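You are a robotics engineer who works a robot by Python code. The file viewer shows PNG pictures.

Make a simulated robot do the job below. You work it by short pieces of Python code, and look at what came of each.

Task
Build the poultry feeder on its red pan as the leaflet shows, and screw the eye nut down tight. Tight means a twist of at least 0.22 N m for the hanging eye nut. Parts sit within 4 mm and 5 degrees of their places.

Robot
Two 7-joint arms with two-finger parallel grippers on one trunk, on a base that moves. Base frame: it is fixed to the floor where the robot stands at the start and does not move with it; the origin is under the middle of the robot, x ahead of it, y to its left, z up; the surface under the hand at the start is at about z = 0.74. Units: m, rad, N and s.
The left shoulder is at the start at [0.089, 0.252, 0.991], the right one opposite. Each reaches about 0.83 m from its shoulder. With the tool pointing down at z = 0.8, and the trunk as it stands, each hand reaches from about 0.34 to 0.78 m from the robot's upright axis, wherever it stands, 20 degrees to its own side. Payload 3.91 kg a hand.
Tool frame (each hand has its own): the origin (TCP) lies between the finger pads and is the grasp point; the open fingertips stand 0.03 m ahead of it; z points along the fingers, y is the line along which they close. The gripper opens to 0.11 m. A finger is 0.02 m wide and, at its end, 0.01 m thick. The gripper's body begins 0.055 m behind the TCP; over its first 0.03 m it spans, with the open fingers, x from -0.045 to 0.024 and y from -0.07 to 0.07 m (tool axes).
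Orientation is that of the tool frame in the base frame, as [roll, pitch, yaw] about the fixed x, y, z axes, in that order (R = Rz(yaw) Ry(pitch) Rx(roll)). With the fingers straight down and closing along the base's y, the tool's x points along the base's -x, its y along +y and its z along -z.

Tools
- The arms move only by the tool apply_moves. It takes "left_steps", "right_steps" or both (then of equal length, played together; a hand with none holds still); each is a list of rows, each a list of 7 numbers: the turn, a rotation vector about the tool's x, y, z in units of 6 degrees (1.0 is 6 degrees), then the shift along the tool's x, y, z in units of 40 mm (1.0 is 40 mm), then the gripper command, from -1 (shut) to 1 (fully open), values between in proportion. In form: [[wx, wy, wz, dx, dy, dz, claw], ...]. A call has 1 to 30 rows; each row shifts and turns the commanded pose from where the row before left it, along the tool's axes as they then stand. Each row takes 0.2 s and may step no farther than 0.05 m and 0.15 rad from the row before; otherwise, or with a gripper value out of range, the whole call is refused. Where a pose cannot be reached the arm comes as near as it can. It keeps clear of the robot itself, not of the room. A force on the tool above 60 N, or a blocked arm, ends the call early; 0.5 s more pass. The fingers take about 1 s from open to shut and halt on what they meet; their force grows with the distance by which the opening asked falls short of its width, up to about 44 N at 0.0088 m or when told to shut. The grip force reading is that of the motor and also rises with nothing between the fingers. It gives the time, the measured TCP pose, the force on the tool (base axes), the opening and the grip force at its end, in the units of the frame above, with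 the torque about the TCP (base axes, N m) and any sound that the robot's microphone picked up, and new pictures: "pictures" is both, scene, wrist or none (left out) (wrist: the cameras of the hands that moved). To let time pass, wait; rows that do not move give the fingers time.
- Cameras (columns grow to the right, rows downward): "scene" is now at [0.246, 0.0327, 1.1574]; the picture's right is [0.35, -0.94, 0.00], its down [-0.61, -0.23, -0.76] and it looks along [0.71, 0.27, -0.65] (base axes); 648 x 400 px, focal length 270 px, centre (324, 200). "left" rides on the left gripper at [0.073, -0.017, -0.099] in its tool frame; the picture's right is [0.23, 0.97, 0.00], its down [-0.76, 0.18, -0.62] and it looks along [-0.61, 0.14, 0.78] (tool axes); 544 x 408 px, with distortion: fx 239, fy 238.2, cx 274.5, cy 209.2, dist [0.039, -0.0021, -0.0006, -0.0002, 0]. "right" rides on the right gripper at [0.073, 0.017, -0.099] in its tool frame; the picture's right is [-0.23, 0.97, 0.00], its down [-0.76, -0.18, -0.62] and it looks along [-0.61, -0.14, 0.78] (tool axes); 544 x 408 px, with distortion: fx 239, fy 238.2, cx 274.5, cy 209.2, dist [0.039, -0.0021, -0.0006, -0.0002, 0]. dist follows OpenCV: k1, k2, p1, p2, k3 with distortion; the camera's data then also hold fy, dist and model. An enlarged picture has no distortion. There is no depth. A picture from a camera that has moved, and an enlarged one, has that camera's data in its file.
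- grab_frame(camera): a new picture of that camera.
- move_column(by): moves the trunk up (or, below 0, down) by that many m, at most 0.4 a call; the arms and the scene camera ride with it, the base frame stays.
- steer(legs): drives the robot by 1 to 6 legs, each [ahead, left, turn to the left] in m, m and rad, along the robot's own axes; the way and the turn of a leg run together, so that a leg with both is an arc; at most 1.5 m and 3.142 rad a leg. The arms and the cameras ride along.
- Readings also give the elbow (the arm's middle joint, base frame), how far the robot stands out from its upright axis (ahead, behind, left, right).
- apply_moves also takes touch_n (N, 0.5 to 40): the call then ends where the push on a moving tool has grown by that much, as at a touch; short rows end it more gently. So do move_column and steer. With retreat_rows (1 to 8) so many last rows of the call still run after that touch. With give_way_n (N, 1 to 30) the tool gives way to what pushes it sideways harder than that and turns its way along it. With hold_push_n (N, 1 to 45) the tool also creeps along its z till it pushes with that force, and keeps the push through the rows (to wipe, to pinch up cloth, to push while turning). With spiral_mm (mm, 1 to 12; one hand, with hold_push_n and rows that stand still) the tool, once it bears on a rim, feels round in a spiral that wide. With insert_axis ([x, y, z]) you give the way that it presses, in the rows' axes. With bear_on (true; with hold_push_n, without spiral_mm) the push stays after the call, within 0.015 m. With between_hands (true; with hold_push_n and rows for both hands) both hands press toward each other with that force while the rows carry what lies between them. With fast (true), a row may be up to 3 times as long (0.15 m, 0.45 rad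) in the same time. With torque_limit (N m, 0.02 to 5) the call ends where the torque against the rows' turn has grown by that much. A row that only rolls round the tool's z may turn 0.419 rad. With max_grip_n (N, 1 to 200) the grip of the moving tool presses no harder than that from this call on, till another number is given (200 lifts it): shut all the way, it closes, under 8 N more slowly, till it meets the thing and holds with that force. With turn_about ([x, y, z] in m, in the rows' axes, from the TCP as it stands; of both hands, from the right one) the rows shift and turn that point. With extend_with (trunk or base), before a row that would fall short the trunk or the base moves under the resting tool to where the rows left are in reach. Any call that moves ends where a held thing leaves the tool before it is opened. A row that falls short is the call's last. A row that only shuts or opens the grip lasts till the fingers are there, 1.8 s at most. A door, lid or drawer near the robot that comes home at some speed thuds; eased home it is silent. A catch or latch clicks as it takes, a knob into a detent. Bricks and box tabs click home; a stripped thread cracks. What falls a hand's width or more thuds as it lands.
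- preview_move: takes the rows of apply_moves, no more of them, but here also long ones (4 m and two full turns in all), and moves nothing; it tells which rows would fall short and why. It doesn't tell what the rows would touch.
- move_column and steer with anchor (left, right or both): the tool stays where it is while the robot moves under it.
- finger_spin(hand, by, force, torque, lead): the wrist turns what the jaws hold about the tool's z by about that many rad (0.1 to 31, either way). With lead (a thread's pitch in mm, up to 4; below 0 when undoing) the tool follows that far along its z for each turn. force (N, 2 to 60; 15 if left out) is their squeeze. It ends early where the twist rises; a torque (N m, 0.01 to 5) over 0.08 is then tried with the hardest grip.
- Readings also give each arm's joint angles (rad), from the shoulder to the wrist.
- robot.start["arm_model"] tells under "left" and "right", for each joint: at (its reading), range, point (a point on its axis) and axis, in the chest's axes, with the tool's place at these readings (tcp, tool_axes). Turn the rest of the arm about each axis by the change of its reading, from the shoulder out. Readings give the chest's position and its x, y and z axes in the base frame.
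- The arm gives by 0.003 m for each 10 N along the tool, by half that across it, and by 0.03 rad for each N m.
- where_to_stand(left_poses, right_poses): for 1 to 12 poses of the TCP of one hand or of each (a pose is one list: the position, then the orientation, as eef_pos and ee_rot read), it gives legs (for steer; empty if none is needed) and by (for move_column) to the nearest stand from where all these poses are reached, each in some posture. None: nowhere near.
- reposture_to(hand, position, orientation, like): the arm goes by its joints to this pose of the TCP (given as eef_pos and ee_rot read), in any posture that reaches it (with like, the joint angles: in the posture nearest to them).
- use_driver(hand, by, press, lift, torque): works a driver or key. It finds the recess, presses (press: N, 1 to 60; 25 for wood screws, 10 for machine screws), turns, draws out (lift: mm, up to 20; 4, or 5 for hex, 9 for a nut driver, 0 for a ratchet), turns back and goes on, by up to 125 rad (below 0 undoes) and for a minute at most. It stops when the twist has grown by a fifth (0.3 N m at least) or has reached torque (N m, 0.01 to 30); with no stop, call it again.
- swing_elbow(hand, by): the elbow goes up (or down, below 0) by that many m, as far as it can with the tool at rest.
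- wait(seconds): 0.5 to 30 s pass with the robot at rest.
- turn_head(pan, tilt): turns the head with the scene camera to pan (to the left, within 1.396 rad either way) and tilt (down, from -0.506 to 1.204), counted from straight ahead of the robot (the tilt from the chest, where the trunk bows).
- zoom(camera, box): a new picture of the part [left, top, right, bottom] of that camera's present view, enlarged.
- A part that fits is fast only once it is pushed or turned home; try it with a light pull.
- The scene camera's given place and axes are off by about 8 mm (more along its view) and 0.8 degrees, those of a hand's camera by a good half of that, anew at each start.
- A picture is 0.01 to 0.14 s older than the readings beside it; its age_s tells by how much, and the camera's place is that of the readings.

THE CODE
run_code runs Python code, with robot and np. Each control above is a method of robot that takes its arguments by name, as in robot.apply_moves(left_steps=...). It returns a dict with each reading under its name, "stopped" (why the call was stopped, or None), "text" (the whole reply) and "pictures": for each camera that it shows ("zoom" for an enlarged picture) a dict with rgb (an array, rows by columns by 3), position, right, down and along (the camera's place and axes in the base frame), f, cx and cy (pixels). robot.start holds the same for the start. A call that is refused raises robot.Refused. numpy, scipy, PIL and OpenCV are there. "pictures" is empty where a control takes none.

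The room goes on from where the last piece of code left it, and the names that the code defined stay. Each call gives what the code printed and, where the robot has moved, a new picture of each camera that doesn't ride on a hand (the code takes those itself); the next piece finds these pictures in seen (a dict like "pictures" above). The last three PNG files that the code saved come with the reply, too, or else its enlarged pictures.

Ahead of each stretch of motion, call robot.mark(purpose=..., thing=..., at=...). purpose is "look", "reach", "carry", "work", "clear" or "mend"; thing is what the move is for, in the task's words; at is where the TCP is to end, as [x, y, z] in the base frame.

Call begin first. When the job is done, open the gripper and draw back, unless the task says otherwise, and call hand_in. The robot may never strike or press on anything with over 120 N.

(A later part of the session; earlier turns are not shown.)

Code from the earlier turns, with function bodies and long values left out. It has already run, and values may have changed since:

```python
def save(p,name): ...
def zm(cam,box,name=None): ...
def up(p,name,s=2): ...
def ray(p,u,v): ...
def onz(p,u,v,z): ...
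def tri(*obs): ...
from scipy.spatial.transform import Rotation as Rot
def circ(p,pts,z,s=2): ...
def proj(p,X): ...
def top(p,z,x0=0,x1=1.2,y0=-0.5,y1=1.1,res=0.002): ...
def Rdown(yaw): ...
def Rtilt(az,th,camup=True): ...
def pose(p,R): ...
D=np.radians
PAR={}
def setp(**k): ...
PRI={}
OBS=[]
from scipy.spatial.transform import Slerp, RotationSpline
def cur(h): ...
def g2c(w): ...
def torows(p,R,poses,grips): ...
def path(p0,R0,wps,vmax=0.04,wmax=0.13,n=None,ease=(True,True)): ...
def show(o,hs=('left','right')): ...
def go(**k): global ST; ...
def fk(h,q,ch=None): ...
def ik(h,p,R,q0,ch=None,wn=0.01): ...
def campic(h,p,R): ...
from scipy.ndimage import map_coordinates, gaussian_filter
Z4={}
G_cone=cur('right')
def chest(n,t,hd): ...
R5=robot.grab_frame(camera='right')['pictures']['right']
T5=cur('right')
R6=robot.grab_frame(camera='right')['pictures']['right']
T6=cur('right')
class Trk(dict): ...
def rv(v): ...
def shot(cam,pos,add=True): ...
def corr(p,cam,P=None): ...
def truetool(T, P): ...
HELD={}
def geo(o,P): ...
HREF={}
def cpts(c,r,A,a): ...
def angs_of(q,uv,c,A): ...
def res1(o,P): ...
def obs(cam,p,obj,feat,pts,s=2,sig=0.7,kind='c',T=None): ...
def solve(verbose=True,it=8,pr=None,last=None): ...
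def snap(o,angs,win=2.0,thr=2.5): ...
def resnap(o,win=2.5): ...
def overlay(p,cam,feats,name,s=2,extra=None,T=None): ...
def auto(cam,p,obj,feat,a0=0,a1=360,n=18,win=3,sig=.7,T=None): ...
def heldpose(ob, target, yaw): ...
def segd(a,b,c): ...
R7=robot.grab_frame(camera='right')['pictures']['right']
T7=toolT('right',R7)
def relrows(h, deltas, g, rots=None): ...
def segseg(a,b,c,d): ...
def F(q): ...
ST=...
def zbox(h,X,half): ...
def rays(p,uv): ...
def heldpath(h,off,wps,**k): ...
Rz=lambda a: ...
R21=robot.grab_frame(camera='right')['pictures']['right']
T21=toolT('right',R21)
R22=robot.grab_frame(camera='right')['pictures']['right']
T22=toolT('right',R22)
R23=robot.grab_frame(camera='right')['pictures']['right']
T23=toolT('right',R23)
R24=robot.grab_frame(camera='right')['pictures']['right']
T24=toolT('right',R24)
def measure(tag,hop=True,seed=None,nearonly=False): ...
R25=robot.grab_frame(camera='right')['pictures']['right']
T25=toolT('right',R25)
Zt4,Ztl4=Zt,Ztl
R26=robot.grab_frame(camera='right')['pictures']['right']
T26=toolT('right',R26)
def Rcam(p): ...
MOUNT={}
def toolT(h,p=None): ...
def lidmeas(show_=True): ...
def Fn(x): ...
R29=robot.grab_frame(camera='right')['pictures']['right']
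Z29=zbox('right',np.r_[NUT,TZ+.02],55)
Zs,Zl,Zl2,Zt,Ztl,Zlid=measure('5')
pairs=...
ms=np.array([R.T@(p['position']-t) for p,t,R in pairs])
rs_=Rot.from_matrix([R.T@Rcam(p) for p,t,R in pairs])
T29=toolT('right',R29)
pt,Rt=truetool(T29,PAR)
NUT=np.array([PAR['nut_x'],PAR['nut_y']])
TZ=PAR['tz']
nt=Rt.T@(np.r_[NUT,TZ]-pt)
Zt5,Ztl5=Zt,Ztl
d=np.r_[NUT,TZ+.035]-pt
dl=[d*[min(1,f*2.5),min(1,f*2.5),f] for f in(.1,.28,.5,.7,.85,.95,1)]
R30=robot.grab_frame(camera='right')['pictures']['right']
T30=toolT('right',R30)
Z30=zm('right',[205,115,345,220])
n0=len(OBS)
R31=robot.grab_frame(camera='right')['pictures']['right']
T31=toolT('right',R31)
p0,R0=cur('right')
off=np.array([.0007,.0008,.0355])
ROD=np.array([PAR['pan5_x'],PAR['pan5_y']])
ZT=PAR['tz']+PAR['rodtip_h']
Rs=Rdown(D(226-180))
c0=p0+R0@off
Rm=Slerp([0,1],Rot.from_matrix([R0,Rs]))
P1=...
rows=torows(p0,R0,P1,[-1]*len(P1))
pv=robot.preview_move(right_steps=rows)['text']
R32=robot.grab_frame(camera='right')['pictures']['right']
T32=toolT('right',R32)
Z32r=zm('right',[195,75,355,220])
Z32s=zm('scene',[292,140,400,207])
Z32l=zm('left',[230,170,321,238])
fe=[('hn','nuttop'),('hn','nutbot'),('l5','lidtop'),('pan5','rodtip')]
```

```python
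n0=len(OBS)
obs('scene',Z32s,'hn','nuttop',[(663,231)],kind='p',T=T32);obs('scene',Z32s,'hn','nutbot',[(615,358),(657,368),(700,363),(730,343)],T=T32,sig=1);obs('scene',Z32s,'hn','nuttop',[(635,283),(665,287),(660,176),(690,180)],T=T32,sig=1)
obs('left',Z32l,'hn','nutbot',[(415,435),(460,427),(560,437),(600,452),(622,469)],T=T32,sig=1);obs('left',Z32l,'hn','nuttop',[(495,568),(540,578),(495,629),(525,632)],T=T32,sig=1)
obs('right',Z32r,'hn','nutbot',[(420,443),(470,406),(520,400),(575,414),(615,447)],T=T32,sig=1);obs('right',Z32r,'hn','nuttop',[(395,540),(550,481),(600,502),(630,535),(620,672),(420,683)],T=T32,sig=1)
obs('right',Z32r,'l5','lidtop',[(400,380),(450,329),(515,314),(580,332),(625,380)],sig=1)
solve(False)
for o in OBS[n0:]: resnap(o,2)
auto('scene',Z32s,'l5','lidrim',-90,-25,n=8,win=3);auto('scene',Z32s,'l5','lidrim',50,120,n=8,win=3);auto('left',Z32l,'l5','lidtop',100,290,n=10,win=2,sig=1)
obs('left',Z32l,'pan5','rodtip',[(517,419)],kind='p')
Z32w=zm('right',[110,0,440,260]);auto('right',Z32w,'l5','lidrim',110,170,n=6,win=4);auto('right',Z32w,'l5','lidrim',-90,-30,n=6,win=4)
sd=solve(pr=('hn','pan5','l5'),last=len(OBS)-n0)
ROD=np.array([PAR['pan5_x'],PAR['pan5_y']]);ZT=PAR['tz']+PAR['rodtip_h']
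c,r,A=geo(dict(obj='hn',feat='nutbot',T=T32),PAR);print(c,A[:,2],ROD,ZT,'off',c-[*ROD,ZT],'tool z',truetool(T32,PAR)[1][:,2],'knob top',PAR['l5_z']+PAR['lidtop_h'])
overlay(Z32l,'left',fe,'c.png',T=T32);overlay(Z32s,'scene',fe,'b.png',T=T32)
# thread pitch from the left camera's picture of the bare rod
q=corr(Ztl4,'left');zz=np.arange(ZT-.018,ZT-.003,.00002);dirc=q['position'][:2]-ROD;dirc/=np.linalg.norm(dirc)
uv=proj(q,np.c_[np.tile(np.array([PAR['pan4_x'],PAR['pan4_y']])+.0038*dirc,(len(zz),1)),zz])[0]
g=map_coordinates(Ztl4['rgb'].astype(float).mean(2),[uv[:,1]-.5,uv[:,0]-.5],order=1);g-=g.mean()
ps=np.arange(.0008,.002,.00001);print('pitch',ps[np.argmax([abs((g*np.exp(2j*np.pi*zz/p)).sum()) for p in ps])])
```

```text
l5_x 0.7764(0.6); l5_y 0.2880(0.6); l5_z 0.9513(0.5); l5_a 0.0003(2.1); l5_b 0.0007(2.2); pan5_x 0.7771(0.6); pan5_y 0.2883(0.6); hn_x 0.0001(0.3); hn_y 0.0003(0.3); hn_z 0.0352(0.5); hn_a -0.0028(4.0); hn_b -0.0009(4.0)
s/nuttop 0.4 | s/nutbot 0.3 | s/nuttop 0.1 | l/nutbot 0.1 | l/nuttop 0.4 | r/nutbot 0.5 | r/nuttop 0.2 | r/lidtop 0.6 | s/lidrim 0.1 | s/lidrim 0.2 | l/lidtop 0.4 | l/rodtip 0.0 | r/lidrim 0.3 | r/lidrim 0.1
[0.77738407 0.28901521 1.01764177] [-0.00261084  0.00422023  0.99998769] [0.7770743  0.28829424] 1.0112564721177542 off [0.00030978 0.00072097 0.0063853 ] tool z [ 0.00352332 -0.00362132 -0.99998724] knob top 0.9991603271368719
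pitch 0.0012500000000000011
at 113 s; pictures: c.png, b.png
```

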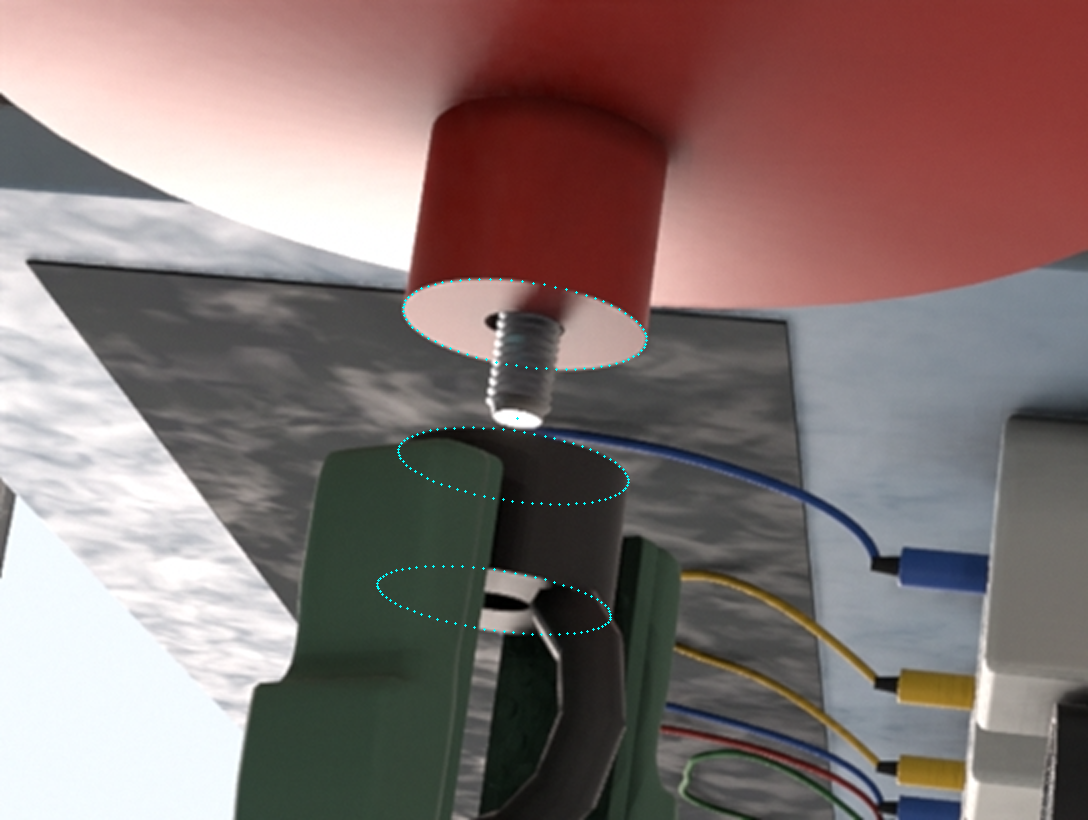

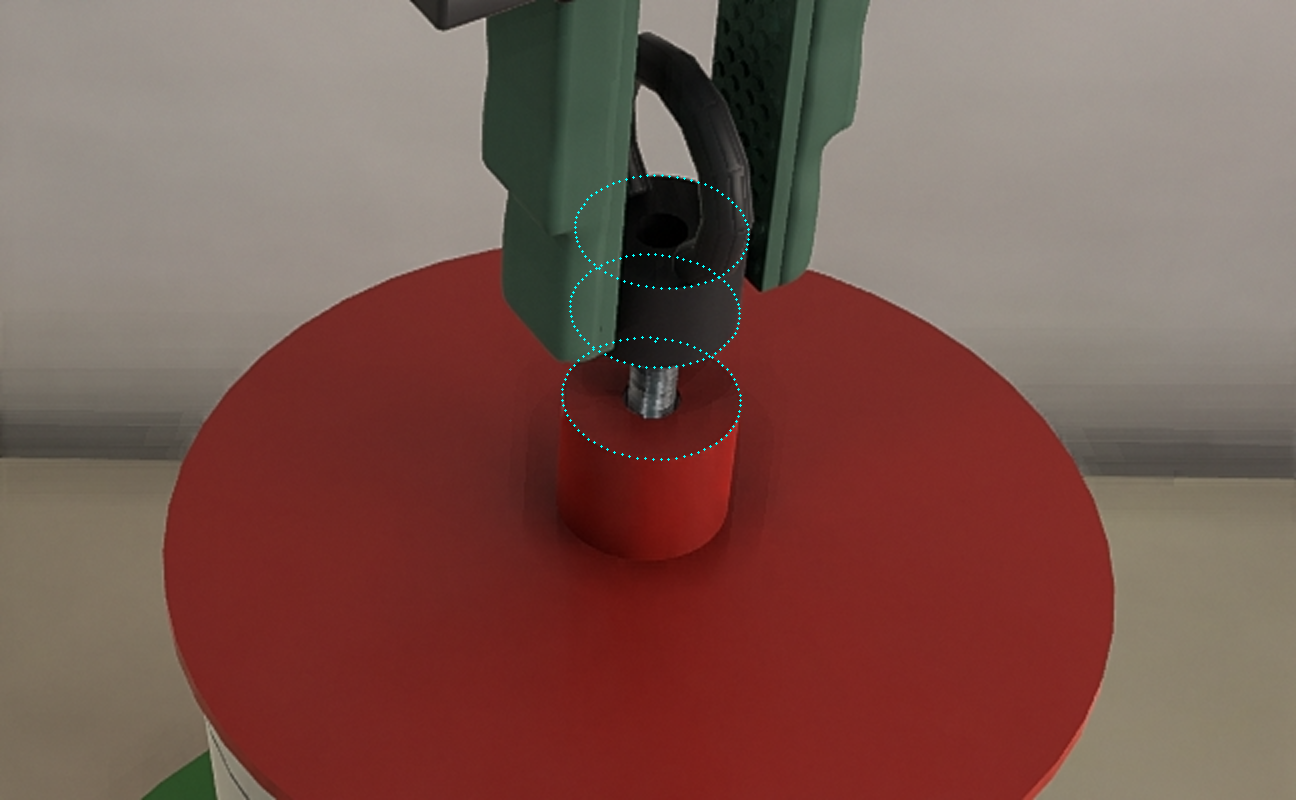

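```python
zs=np.arange(-.001,-.0151,-.001)
dl=[[*(np.array([-.0002,-.0007])*min(1,(i+1)/2)),z] for i,z in enumerate(zs)];rots=[np.array([.003,.003,0])*min(1,(i+1)/2) for i in range(len(zs))]
o=go(right_steps=relrows('right',dl,-1,rots),touch_n=3.5)
def nutpics(names=('a.png','b.png','c.png')):
    global ZN
    T=toolT('right');Zr=zm('right',[195,75,355,220]);Zs=zm('scene',[292,140,400,207]);Zl=zm('left',[230,170,321,238]);ZN=(Zr,Zs,Zl,T)
    c,r,A=geo(dict(obj='hn',feat='nutbot',T=T),PAR);print('nut by hand pose',c-[*ROD,ZT],A[:,2].round(4))
    overlay(Zs,'scene',fe,names[1],T=T);overlay(Zl,'left',fe,names[2],T=T);overlay(Zr,'right',fe,names[0],T=T)
nutpics()
```

```text
t 117.0 stopped: stopped in row 15 (right hand): the force on the tool changed by as much as was asked; the commanded pose now lies on the row's line, as far along as the tool got
right [0.777, 0.2873, 1.0391] [3.14, 0.003, -2.337] F [0.3, 0.8, -0.2] T [-0.05, 0.03, 0.0] w 0.0266 gf 43.4 q [1.902, 0.04, -1.405, 1.054, -1.672, 1.698, -2.742] elb [0.6418, 0.0137, 1.1931]
right joints allow a turn about the tool's z of: [5.76, -0.175] / robot x, y, heading: [0.2226, 0.1693, 0.198] / chest position: [0.2476, 0.1733, 1.2016] / stopped in row 15 (right hand): the force on the tool changed by as much as was asked; the commanded pose now lies on the row's line, as far along as the tool got
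nut by hand pose [ 0.00095156 -0.00187343 -0.00597222] [-1.0e-04 -2.1e-03  1.0e+00]
at 117 s; pictures: scene, b.png, c.png, a.png
```

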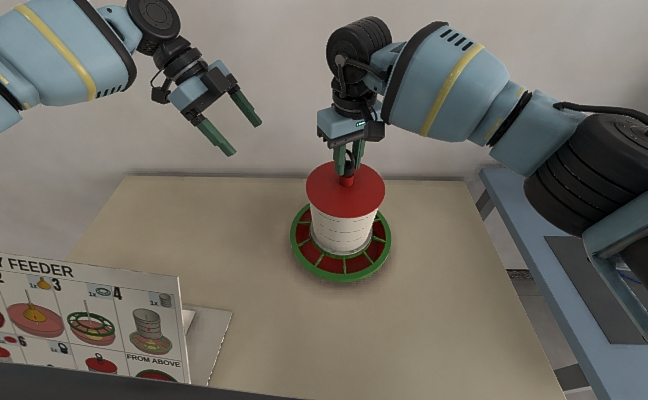

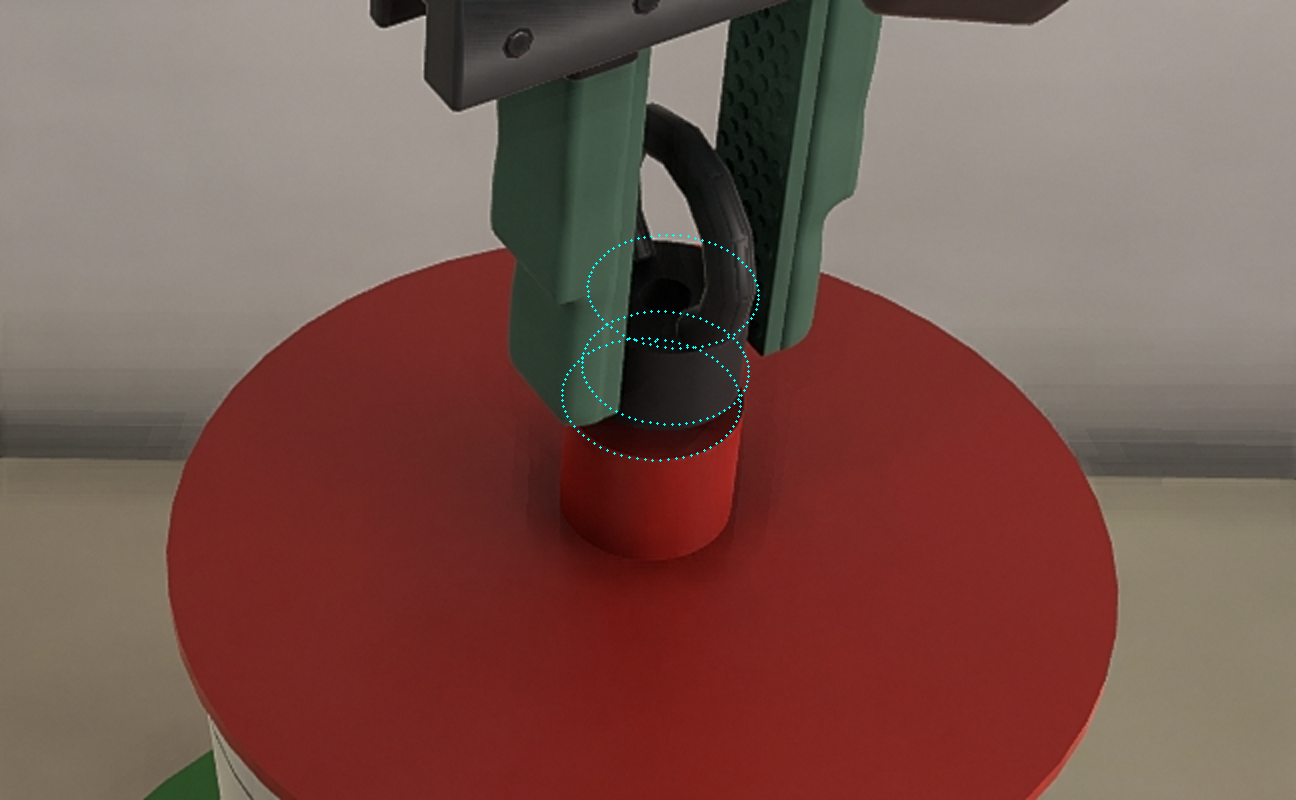

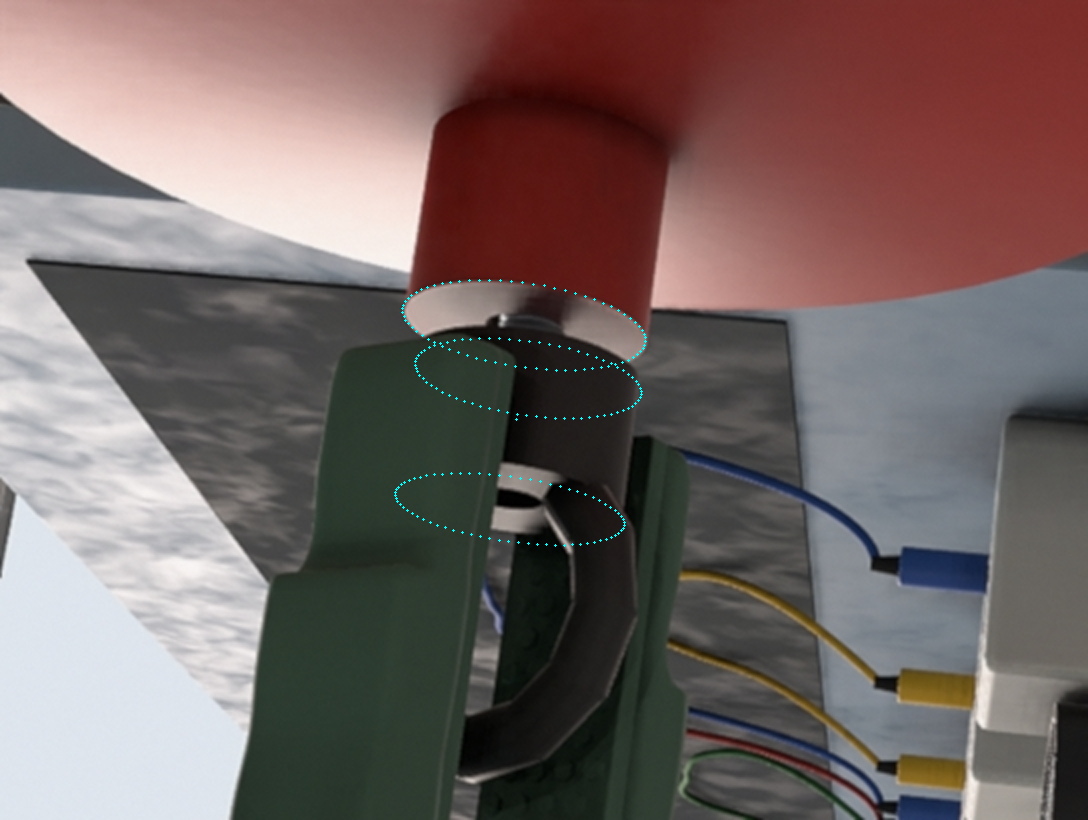

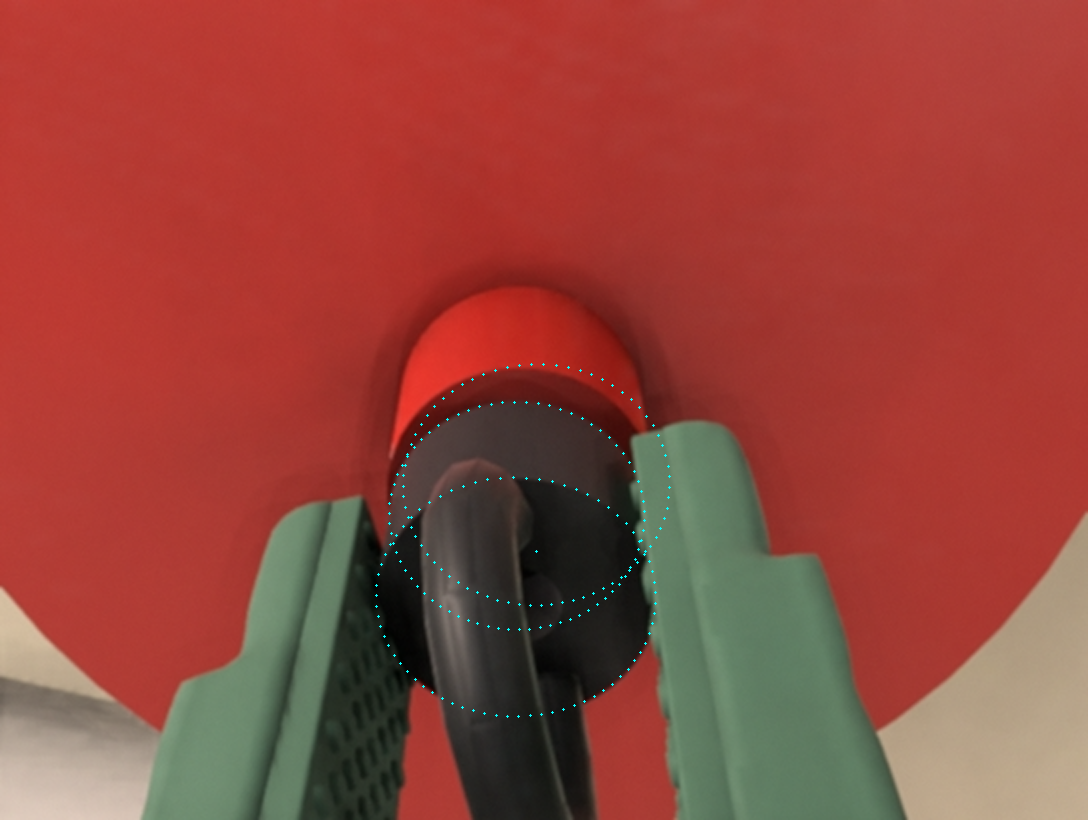

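```python
def gap(Zl,name=None):
    # height of the nut's lower edge over the knob's top, from the left camera
    q=corr(Zl,'left');im=Zl['rgb'].astype(float);dirc=q['position'][:2]-ROD;a0=np.arctan2(dirc[1],dirc[0]);out=[]
    zk=PAR['l5_z']+PAR['lidtop_h'];zz=np.arange(zk-.004,zk+.012,.00005)
    for da in np.linspace(-.6,.6,9):
        u=np.array([np.cos(a0+da),np.sin(a0+da)])
        pr=lambda r:(lambda uv:np.stack([map_coordinates(im[...,k],[uv[:,1]-.5,uv[:,0]-.5],order=1) for k in range(3)],1))(proj(q,np.c_[np.tile(ROD+r*u,(len(zz),1)),zz])[0])
        a=pr(.015);red=a[:,0]-a[:,1];t=(a[:10,0]-a[:10,1]).mean();i=np.argmax(red<.62*t) if (red<.62*t).any() else 0
        g=np.gradient(gaussian_filter(a[:,1],2));i=g[:140].argmax()
        b=pr(.014);gb=np.gradient(gaussian_filter(b[:,0],2));j=i+gb[i:].argmin()
        out.append((zz[i]-zk,zz[j]-zk))
    out=np.array(out)*1e3
    return np.median(out[:,1]-out[:,0]),out.round(2).T
print(gap(ZN[2]))
def roll(total,step,g,dz=0,ease=True):
    n=int(np.ceil(abs(total)/step-1e-6))+(1 if ease else 0);w=np.ones(n)
    if ease and n>3:w[0]=w[-1]=.5
    w/=w.sum();return [[0,0,float(total*x/D(6)),0,0,float(dz*x/.04),g] for x in w]
robot.mark(purpose='work',thing='eye nut',at=[*ROD,1.0343])
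o=go(right_steps=roll(5.45,.32,-1),hold_push_n=4,torque_limit=.15)
nutpics();print(gap(ZN[2]))
```

```text
(np.float64(4.79999999999936), array([[0.3 , 0.25, 0.35, 0.1 , 0.15, 0.2 , 0.15, 0.1 , 0.05],
       [5.25, 5.3 , 5.15, 0.1 , 4.05, 3.65, 4.1 , 5.35, 5.45]]))
t 121.3 stopped: None
right [0.7776, 0.2875, 1.0376] [-3.141, 0.001, -1.505] F [1.0, 0.9, 3.4] T [0.01, 0.02, 0.06] w 0.0266 gf 44.3 q [1.812, 0.014, -1.236, 1.051, -1.841, 1.798, 2.693] elb [0.6384, 0.0182, 1.1651]
right joints allow a turn about the tool's z of: [0.349, -5.585] / robot x, y, heading: [0.2226, 0.1693, 0.198] / chest position: [0.2474, 0.1731, 1.2017]
nut by hand pose [ 0.00332579 -0.00087749 -0.00792667] [-0.0013  0.0011  1.    ]
(np.float64(3.849999999999576), array([[ 0.25,  0.25,  2.8 , -3.7 ,  0.15,  0.15,  0.15,  0.1 , -0.  ],
       [ 4.15,  4.15,  4.15, -0.05,  1.55,  3.6 ,  4.  ,  4.25,  4.25]]))
at 121 s; pictures: scene, b.png, c.png, a.png
```

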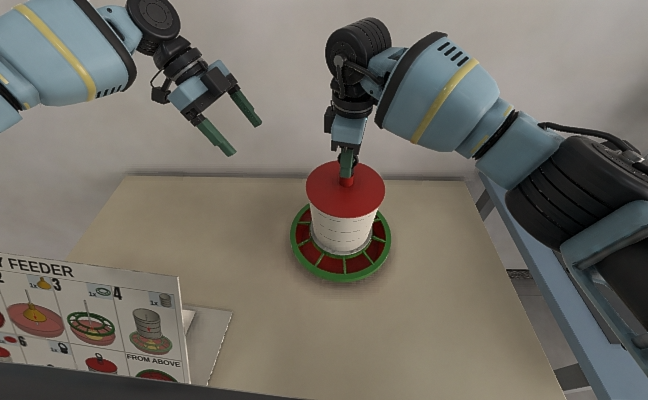

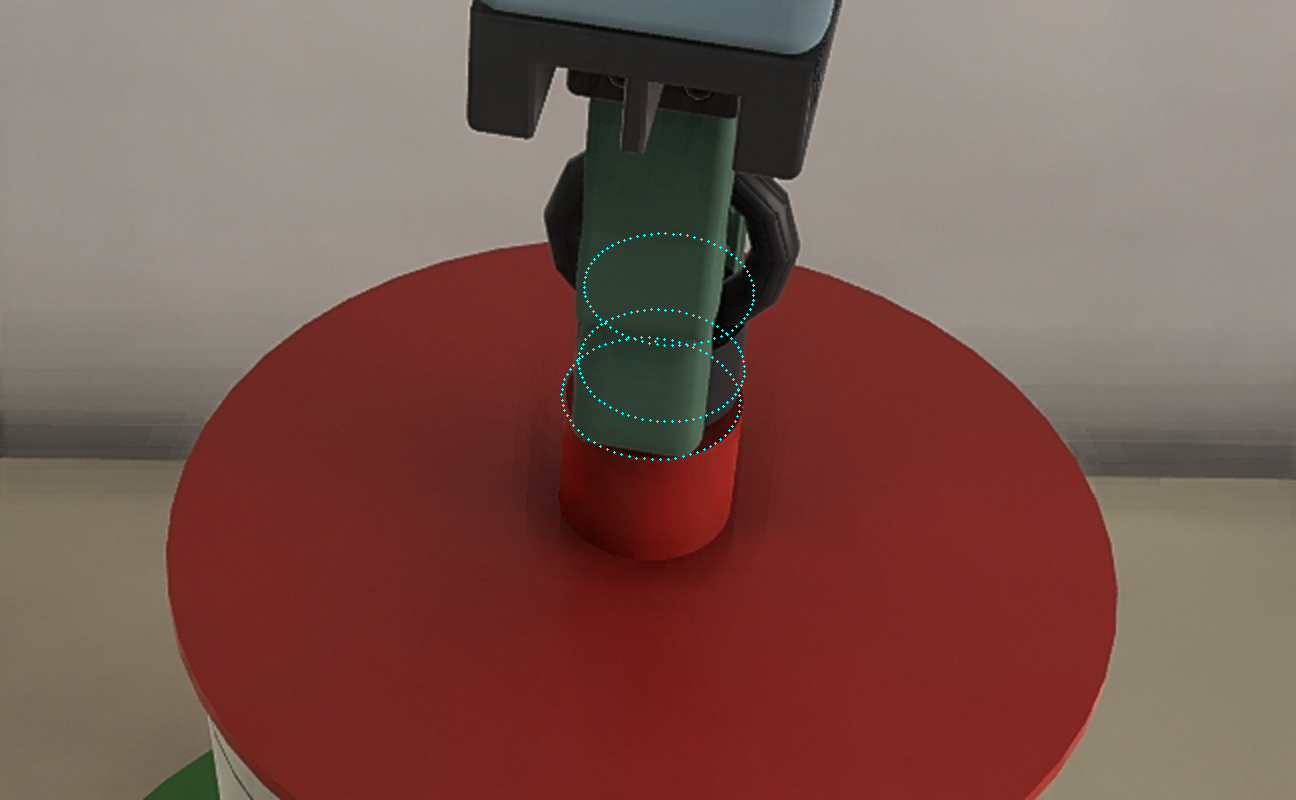

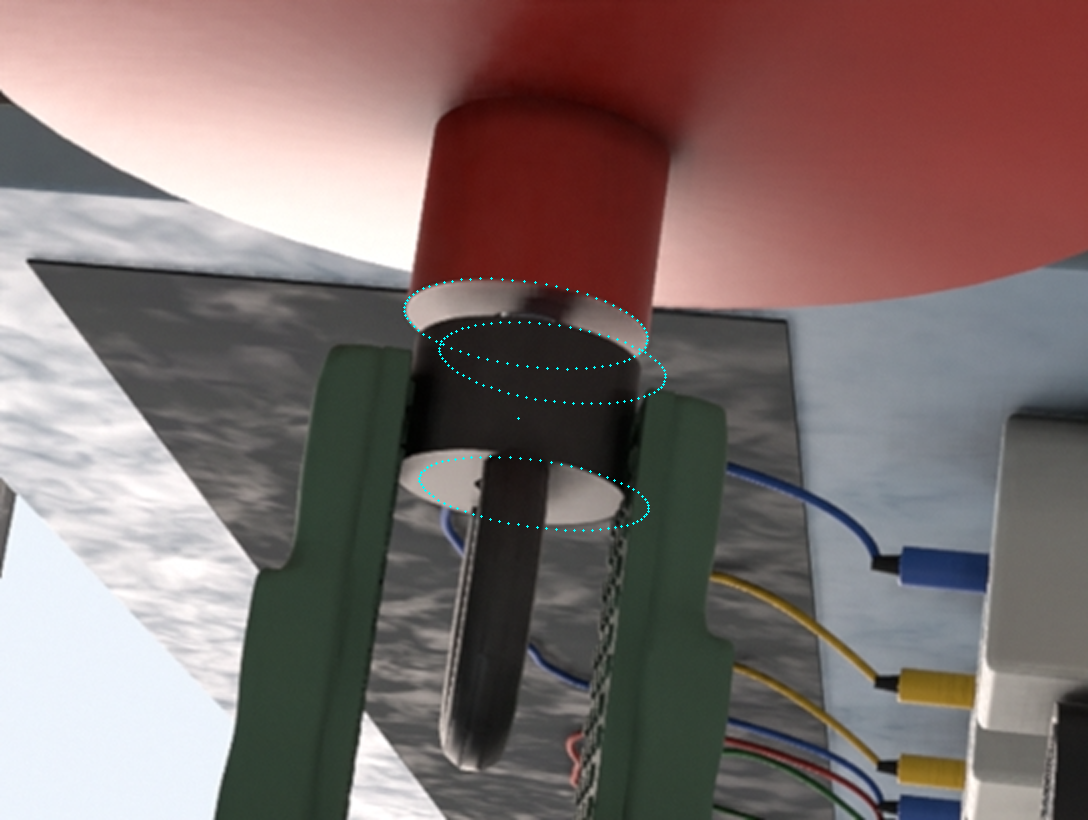

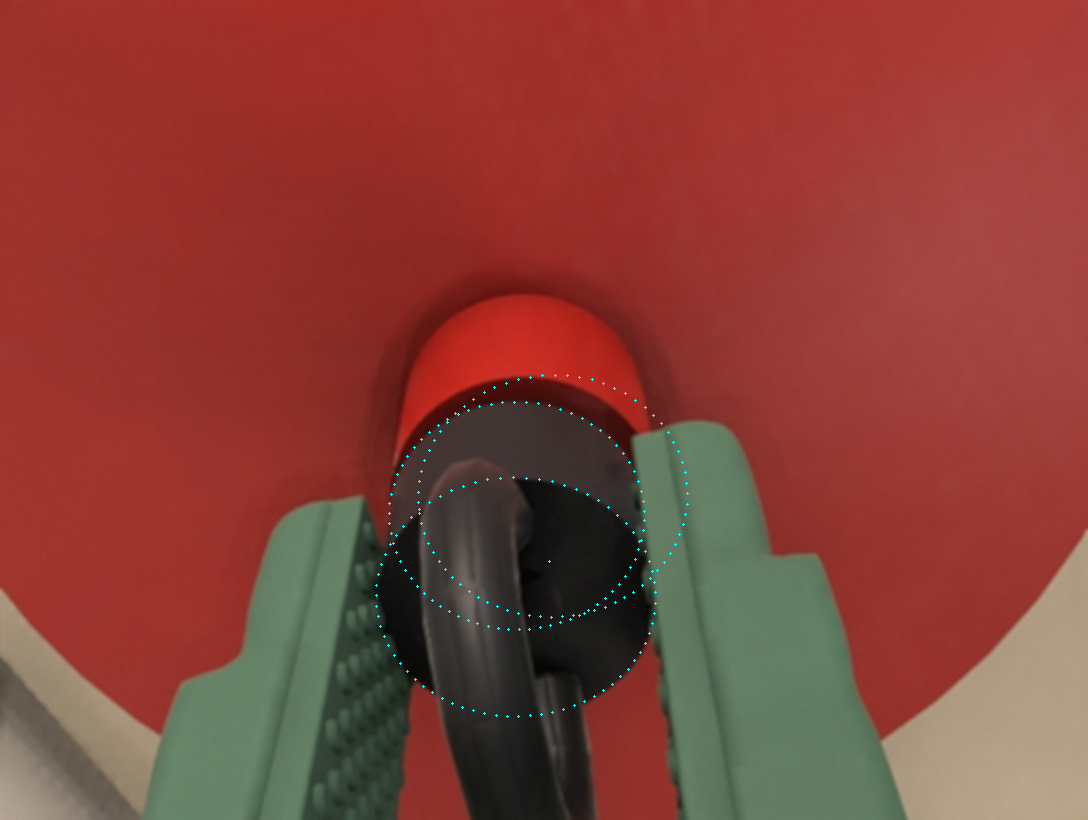

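```python
def regrip(back,dz=0.):
    rows=[[0,0,0,0,0,float(-dz/.04),g2c(.054)]]
    if dz: rows.append([0,0,0,0,0,0,g2c(.054)])
    rows+=roll(-back,.41,g2c(.054))+[[0,0,0,0,0,0,-1]]
    pv=robot.preview_move(right_steps=rows)['text'];assert 'every row' in pv,pv
    o=go(right_steps=rows,max_grip_n=200)
    assert o['stopped'] is None and .0255<o['right_grip_width']<.028,'grip'
robot.mark(purpose='work',thing='eye nut',at=[*ROD,1.0343])
regrip(D(208))
Zr0=zm('right',[195,75,355,220]);overlay(Zr0,'right',fe[:2],'a.png',T=toolT('right',Zr0))
o=go(right_steps=roll(D(208),.36,-1),hold_push_n=3,torque_limit=.15)
nutpics(('d.png','b.png','c.png'));print(gap(ZN[2]))
overlay(Zr0,'right',fe[:2],'a.png',T=toolT('right',Zr0))
```

```text
t 125.1 stopped: None
right [0.7758, 0.2867, 1.036] [-3.14, -0.006, 2.125] F [-0.5, 0.1, -0.5] T [0.0, -0.02, 0.02] w 0.0266 gf 43.8 q [1.895, 0.038, -1.405, 1.049, -1.672, 1.698, -0.925] elb [0.6402, 0.0149, 1.1926]
right joints allow a turn about the tool's z of: [4.014, -2.094] / robot x, y, heading: [0.2226, 0.1693, 0.198] / chest position: [0.2476, 0.1732, 1.2016]
t 128.1 stopped: None
right [0.7771, 0.2865, 1.0369] [-3.14, 0.002, -1.51] F [0.5, -0.8, 2.3] T [-0.01, -0.04, 0.07] w 0.0266 gf 43.9 q [1.84, 0.028, -1.304, 1.056, -1.778, 1.756, 2.705] elb [0.6382, 0.0173, 1.1732]
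right joints allow a turn about the tool's z of: [0.349, -5.585] / robot x, y, heading: [0.2226, 0.1693, 0.198] / chest position: [0.2475, 0.1732, 1.2016]
nut by hand pose [ 2.81910077e-05 -1.30537906e-03 -1.07566750e-02] [-1.3e-03  1.0e-04  1.0e+00]
(np.float64(3.149999999999653), array([[0.4 , 0.35, 2.4 , 2.3 , 0.15, 0.25, 0.3 , 0.3 , 0.15],
       [3.5 , 3.5 , 3.5 , 3.95, 0.2 , 3.6 , 3.6 , 3.6 , 3.65]]))
at 128 s; pictures: scene, c.png, d.png, a.png
```

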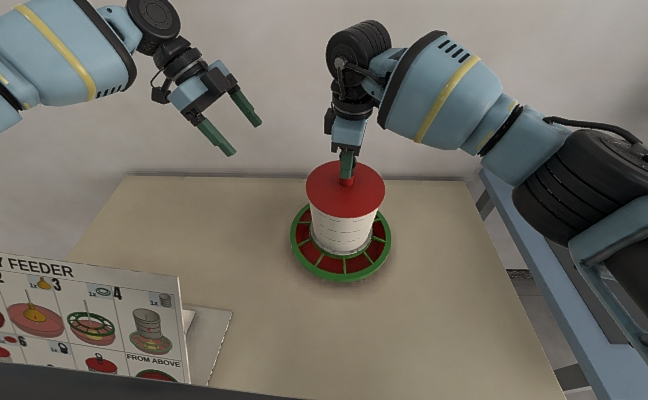

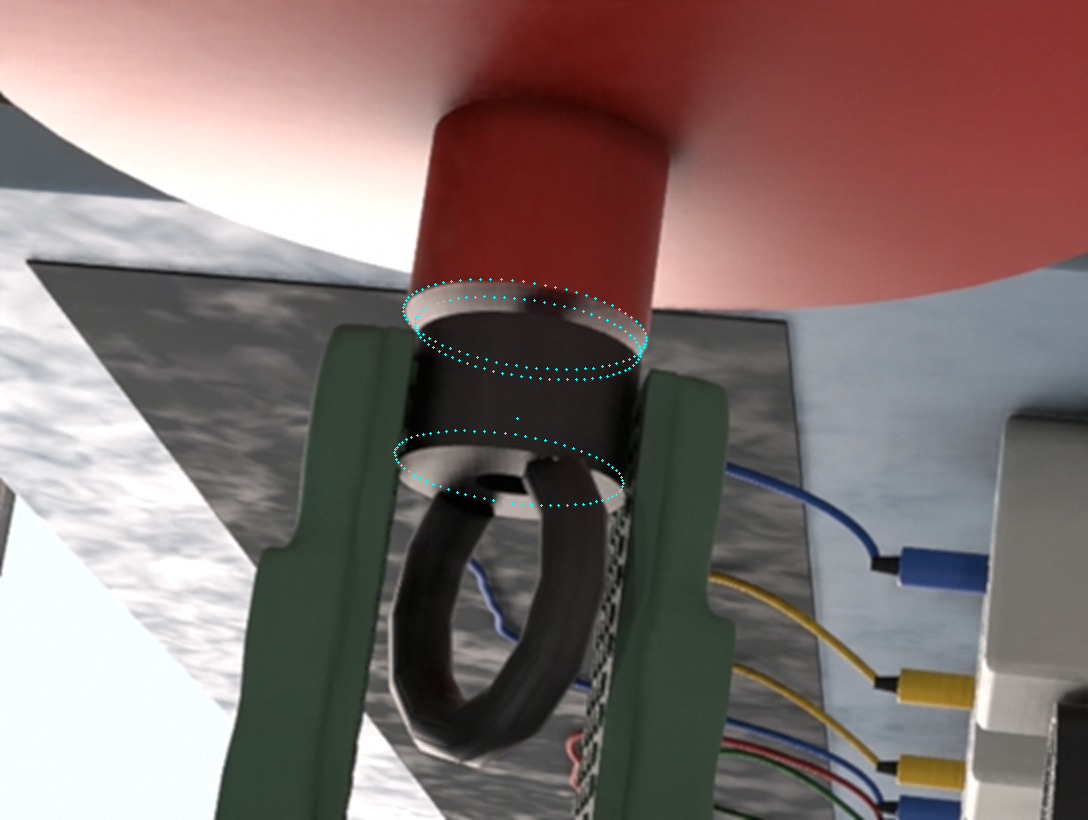

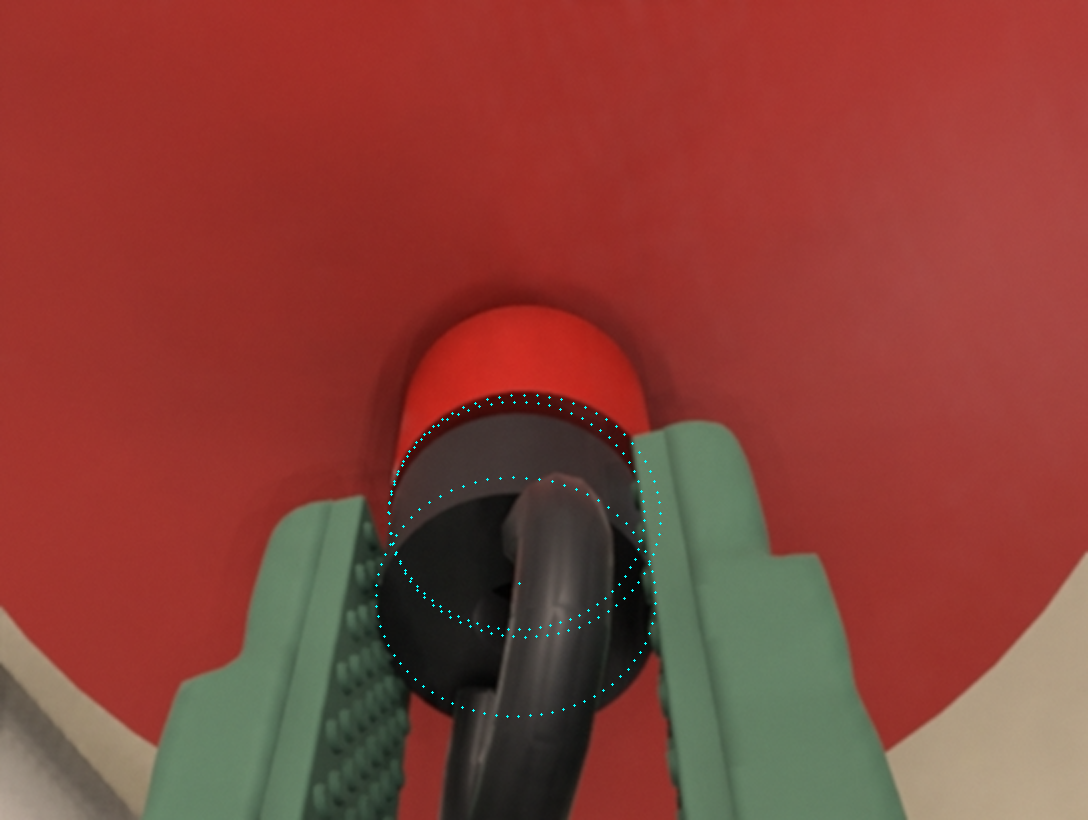

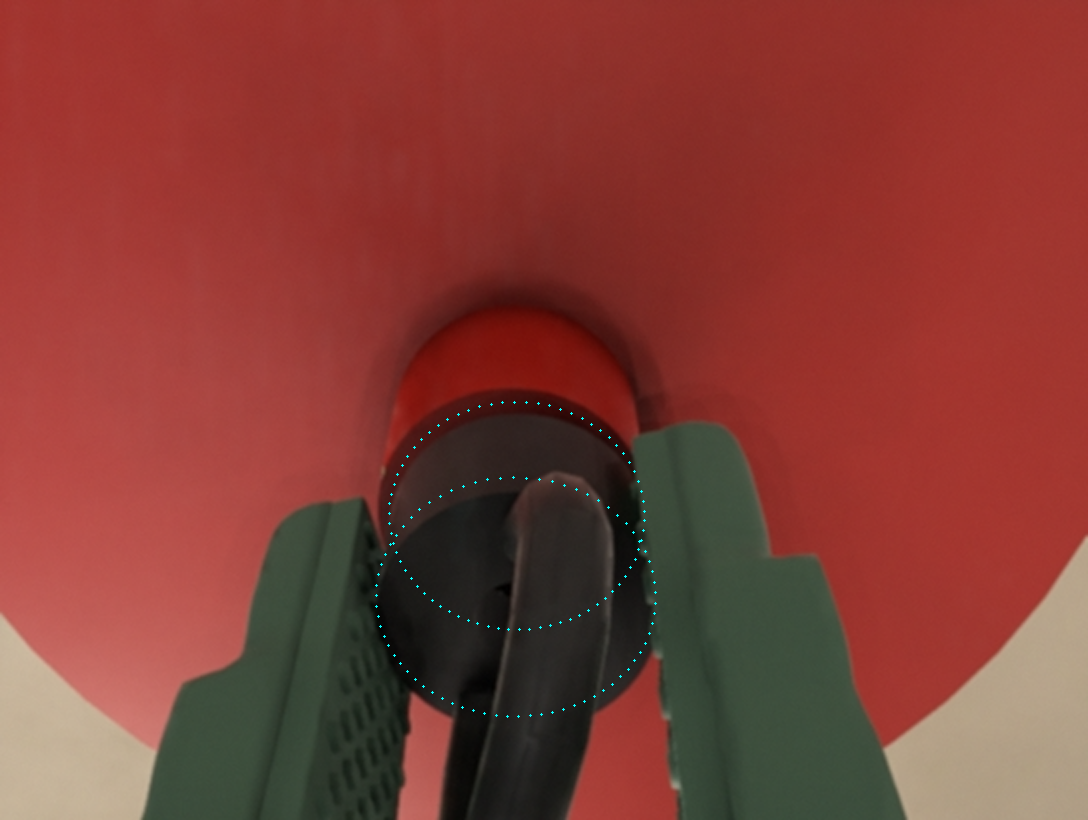

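```python
regrip(D(304),dz=.002)
o=go(right_steps=roll(D(304),.36,-1),hold_push_n=3,torque_limit=.15);assert o['stopped'] is None
nutpics(('d.png','b.png','a.png'));print(gap(ZN[2]))
regrip(D(236),dz=.001)
o=go(right_steps=roll(D(236),.36,-1),hold_push_n=3,torque_limit=.15)
nutpics(('d.png','b.png','c.png'));print(gap(ZN[2]))
```

```text
t 132.4 stopped: None
right [0.7774, 0.2873, 1.0379] [3.141, -0.003, -2.482] F [-2.5, -0.4, 0.9] T [-0.05, 0.02, 0.01] w 0.0266 gf 44.2 q [1.927, 0.04, -1.461, 1.049, -1.621, 1.667, -2.597] elb [0.6403, 0.0133, 1.1981]
right joints allow a turn about the tool's z of: [5.585, -0.349] / robot x, y, heading: [0.2226, 0.1693, 0.198] / chest position: [0.2472, 0.1731, 1.2016]
t 136.8 stopped: None
right [0.7765, 0.287, 1.0358] [3.141, -0.001, -1.514] F [0.5, -0.1, 2.7] T [-0.05, 0.03, 0.05] w 0.0266 gf 43.7 q [1.876, 0.033, -1.368, 1.051, -1.712, 1.721, 2.714] elb [0.6401, 0.0134, 1.1856]
right joints allow a turn about the tool's z of: [0.349, -5.585] / robot x, y, heading: [0.2226, 0.1693, 0.198] / chest position: [0.2474, 0.1732, 1.2016]
nut by hand pose [ 0.00022681 -0.00151597 -0.01173802] [1.4e-03 7.0e-04 1.0e+00]
(np.float64(2.0499999999998852), array([[ 2.1 ,  1.8 ,  2.75,  2.7 ,  2.5 ,  2.2 ,  0.4 ,  0.4 ,  0.1 ],
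       [ 2.4 ,  2.3 , 11.75, 11.7 , 11.3 ,  2.4 ,  2.45,  2.45,  2.55]]))
t 140.6 stopped: None
right [0.777, 0.2868, 1.0358] [-3.141, -0.006, 2.61] F [0.2, -0.9, 0.4] T [0.03, 0.02, -0.02] w 0.0266 gf 43.8 q [1.925, 0.042, -1.461, 1.049, -1.62, 1.665, -1.408] elb [0.6407, 0.0133, 1.1975]
right joints allow a turn about the tool's z of: [4.363, -1.571] / robot x, y, heading: [0.2226, 0.1693, 0.198] / chest position: [0.2476, 0.1732, 1.2016]
t 144.0 stopped: None
right [0.7772, 0.2865, 1.035] [-3.141, 0.004, -1.513] F [2.1, 2.7, 2.4] T [-0.06, 0.03, 0.0] w 0.0266 gf 44.5 q [1.888, 0.04, -1.398, 1.054, -1.686, 1.698, 2.716] elb [0.6374, 0.0089, 1.1853]
right joints allow a turn about the tool's z of: [0.349, -5.585] / robot x, y, heading: [0.2226, 0.1693, 0.198] / chest position: [0.2477, 0.1735, 1.2017]
nut by hand pose [ 0.00225791 -0.00232    -0.01127469] [-0.0031 -0.002   1.    ]
(np.float64(0.5999999999999339), array([[ 0.9 , -0.05,  1.95,  2.  ,  2.1 ,  0.25,  0.2 ,  0.5 ,  0.55],
       [ 1.5 , -0.  ,  4.4 ,  9.8 ,  3.  ,  0.25,  0.3 ,  0.5 ,  1.45]]))
at 144 s; pictures: scene, b.png, c.png, d.png
```

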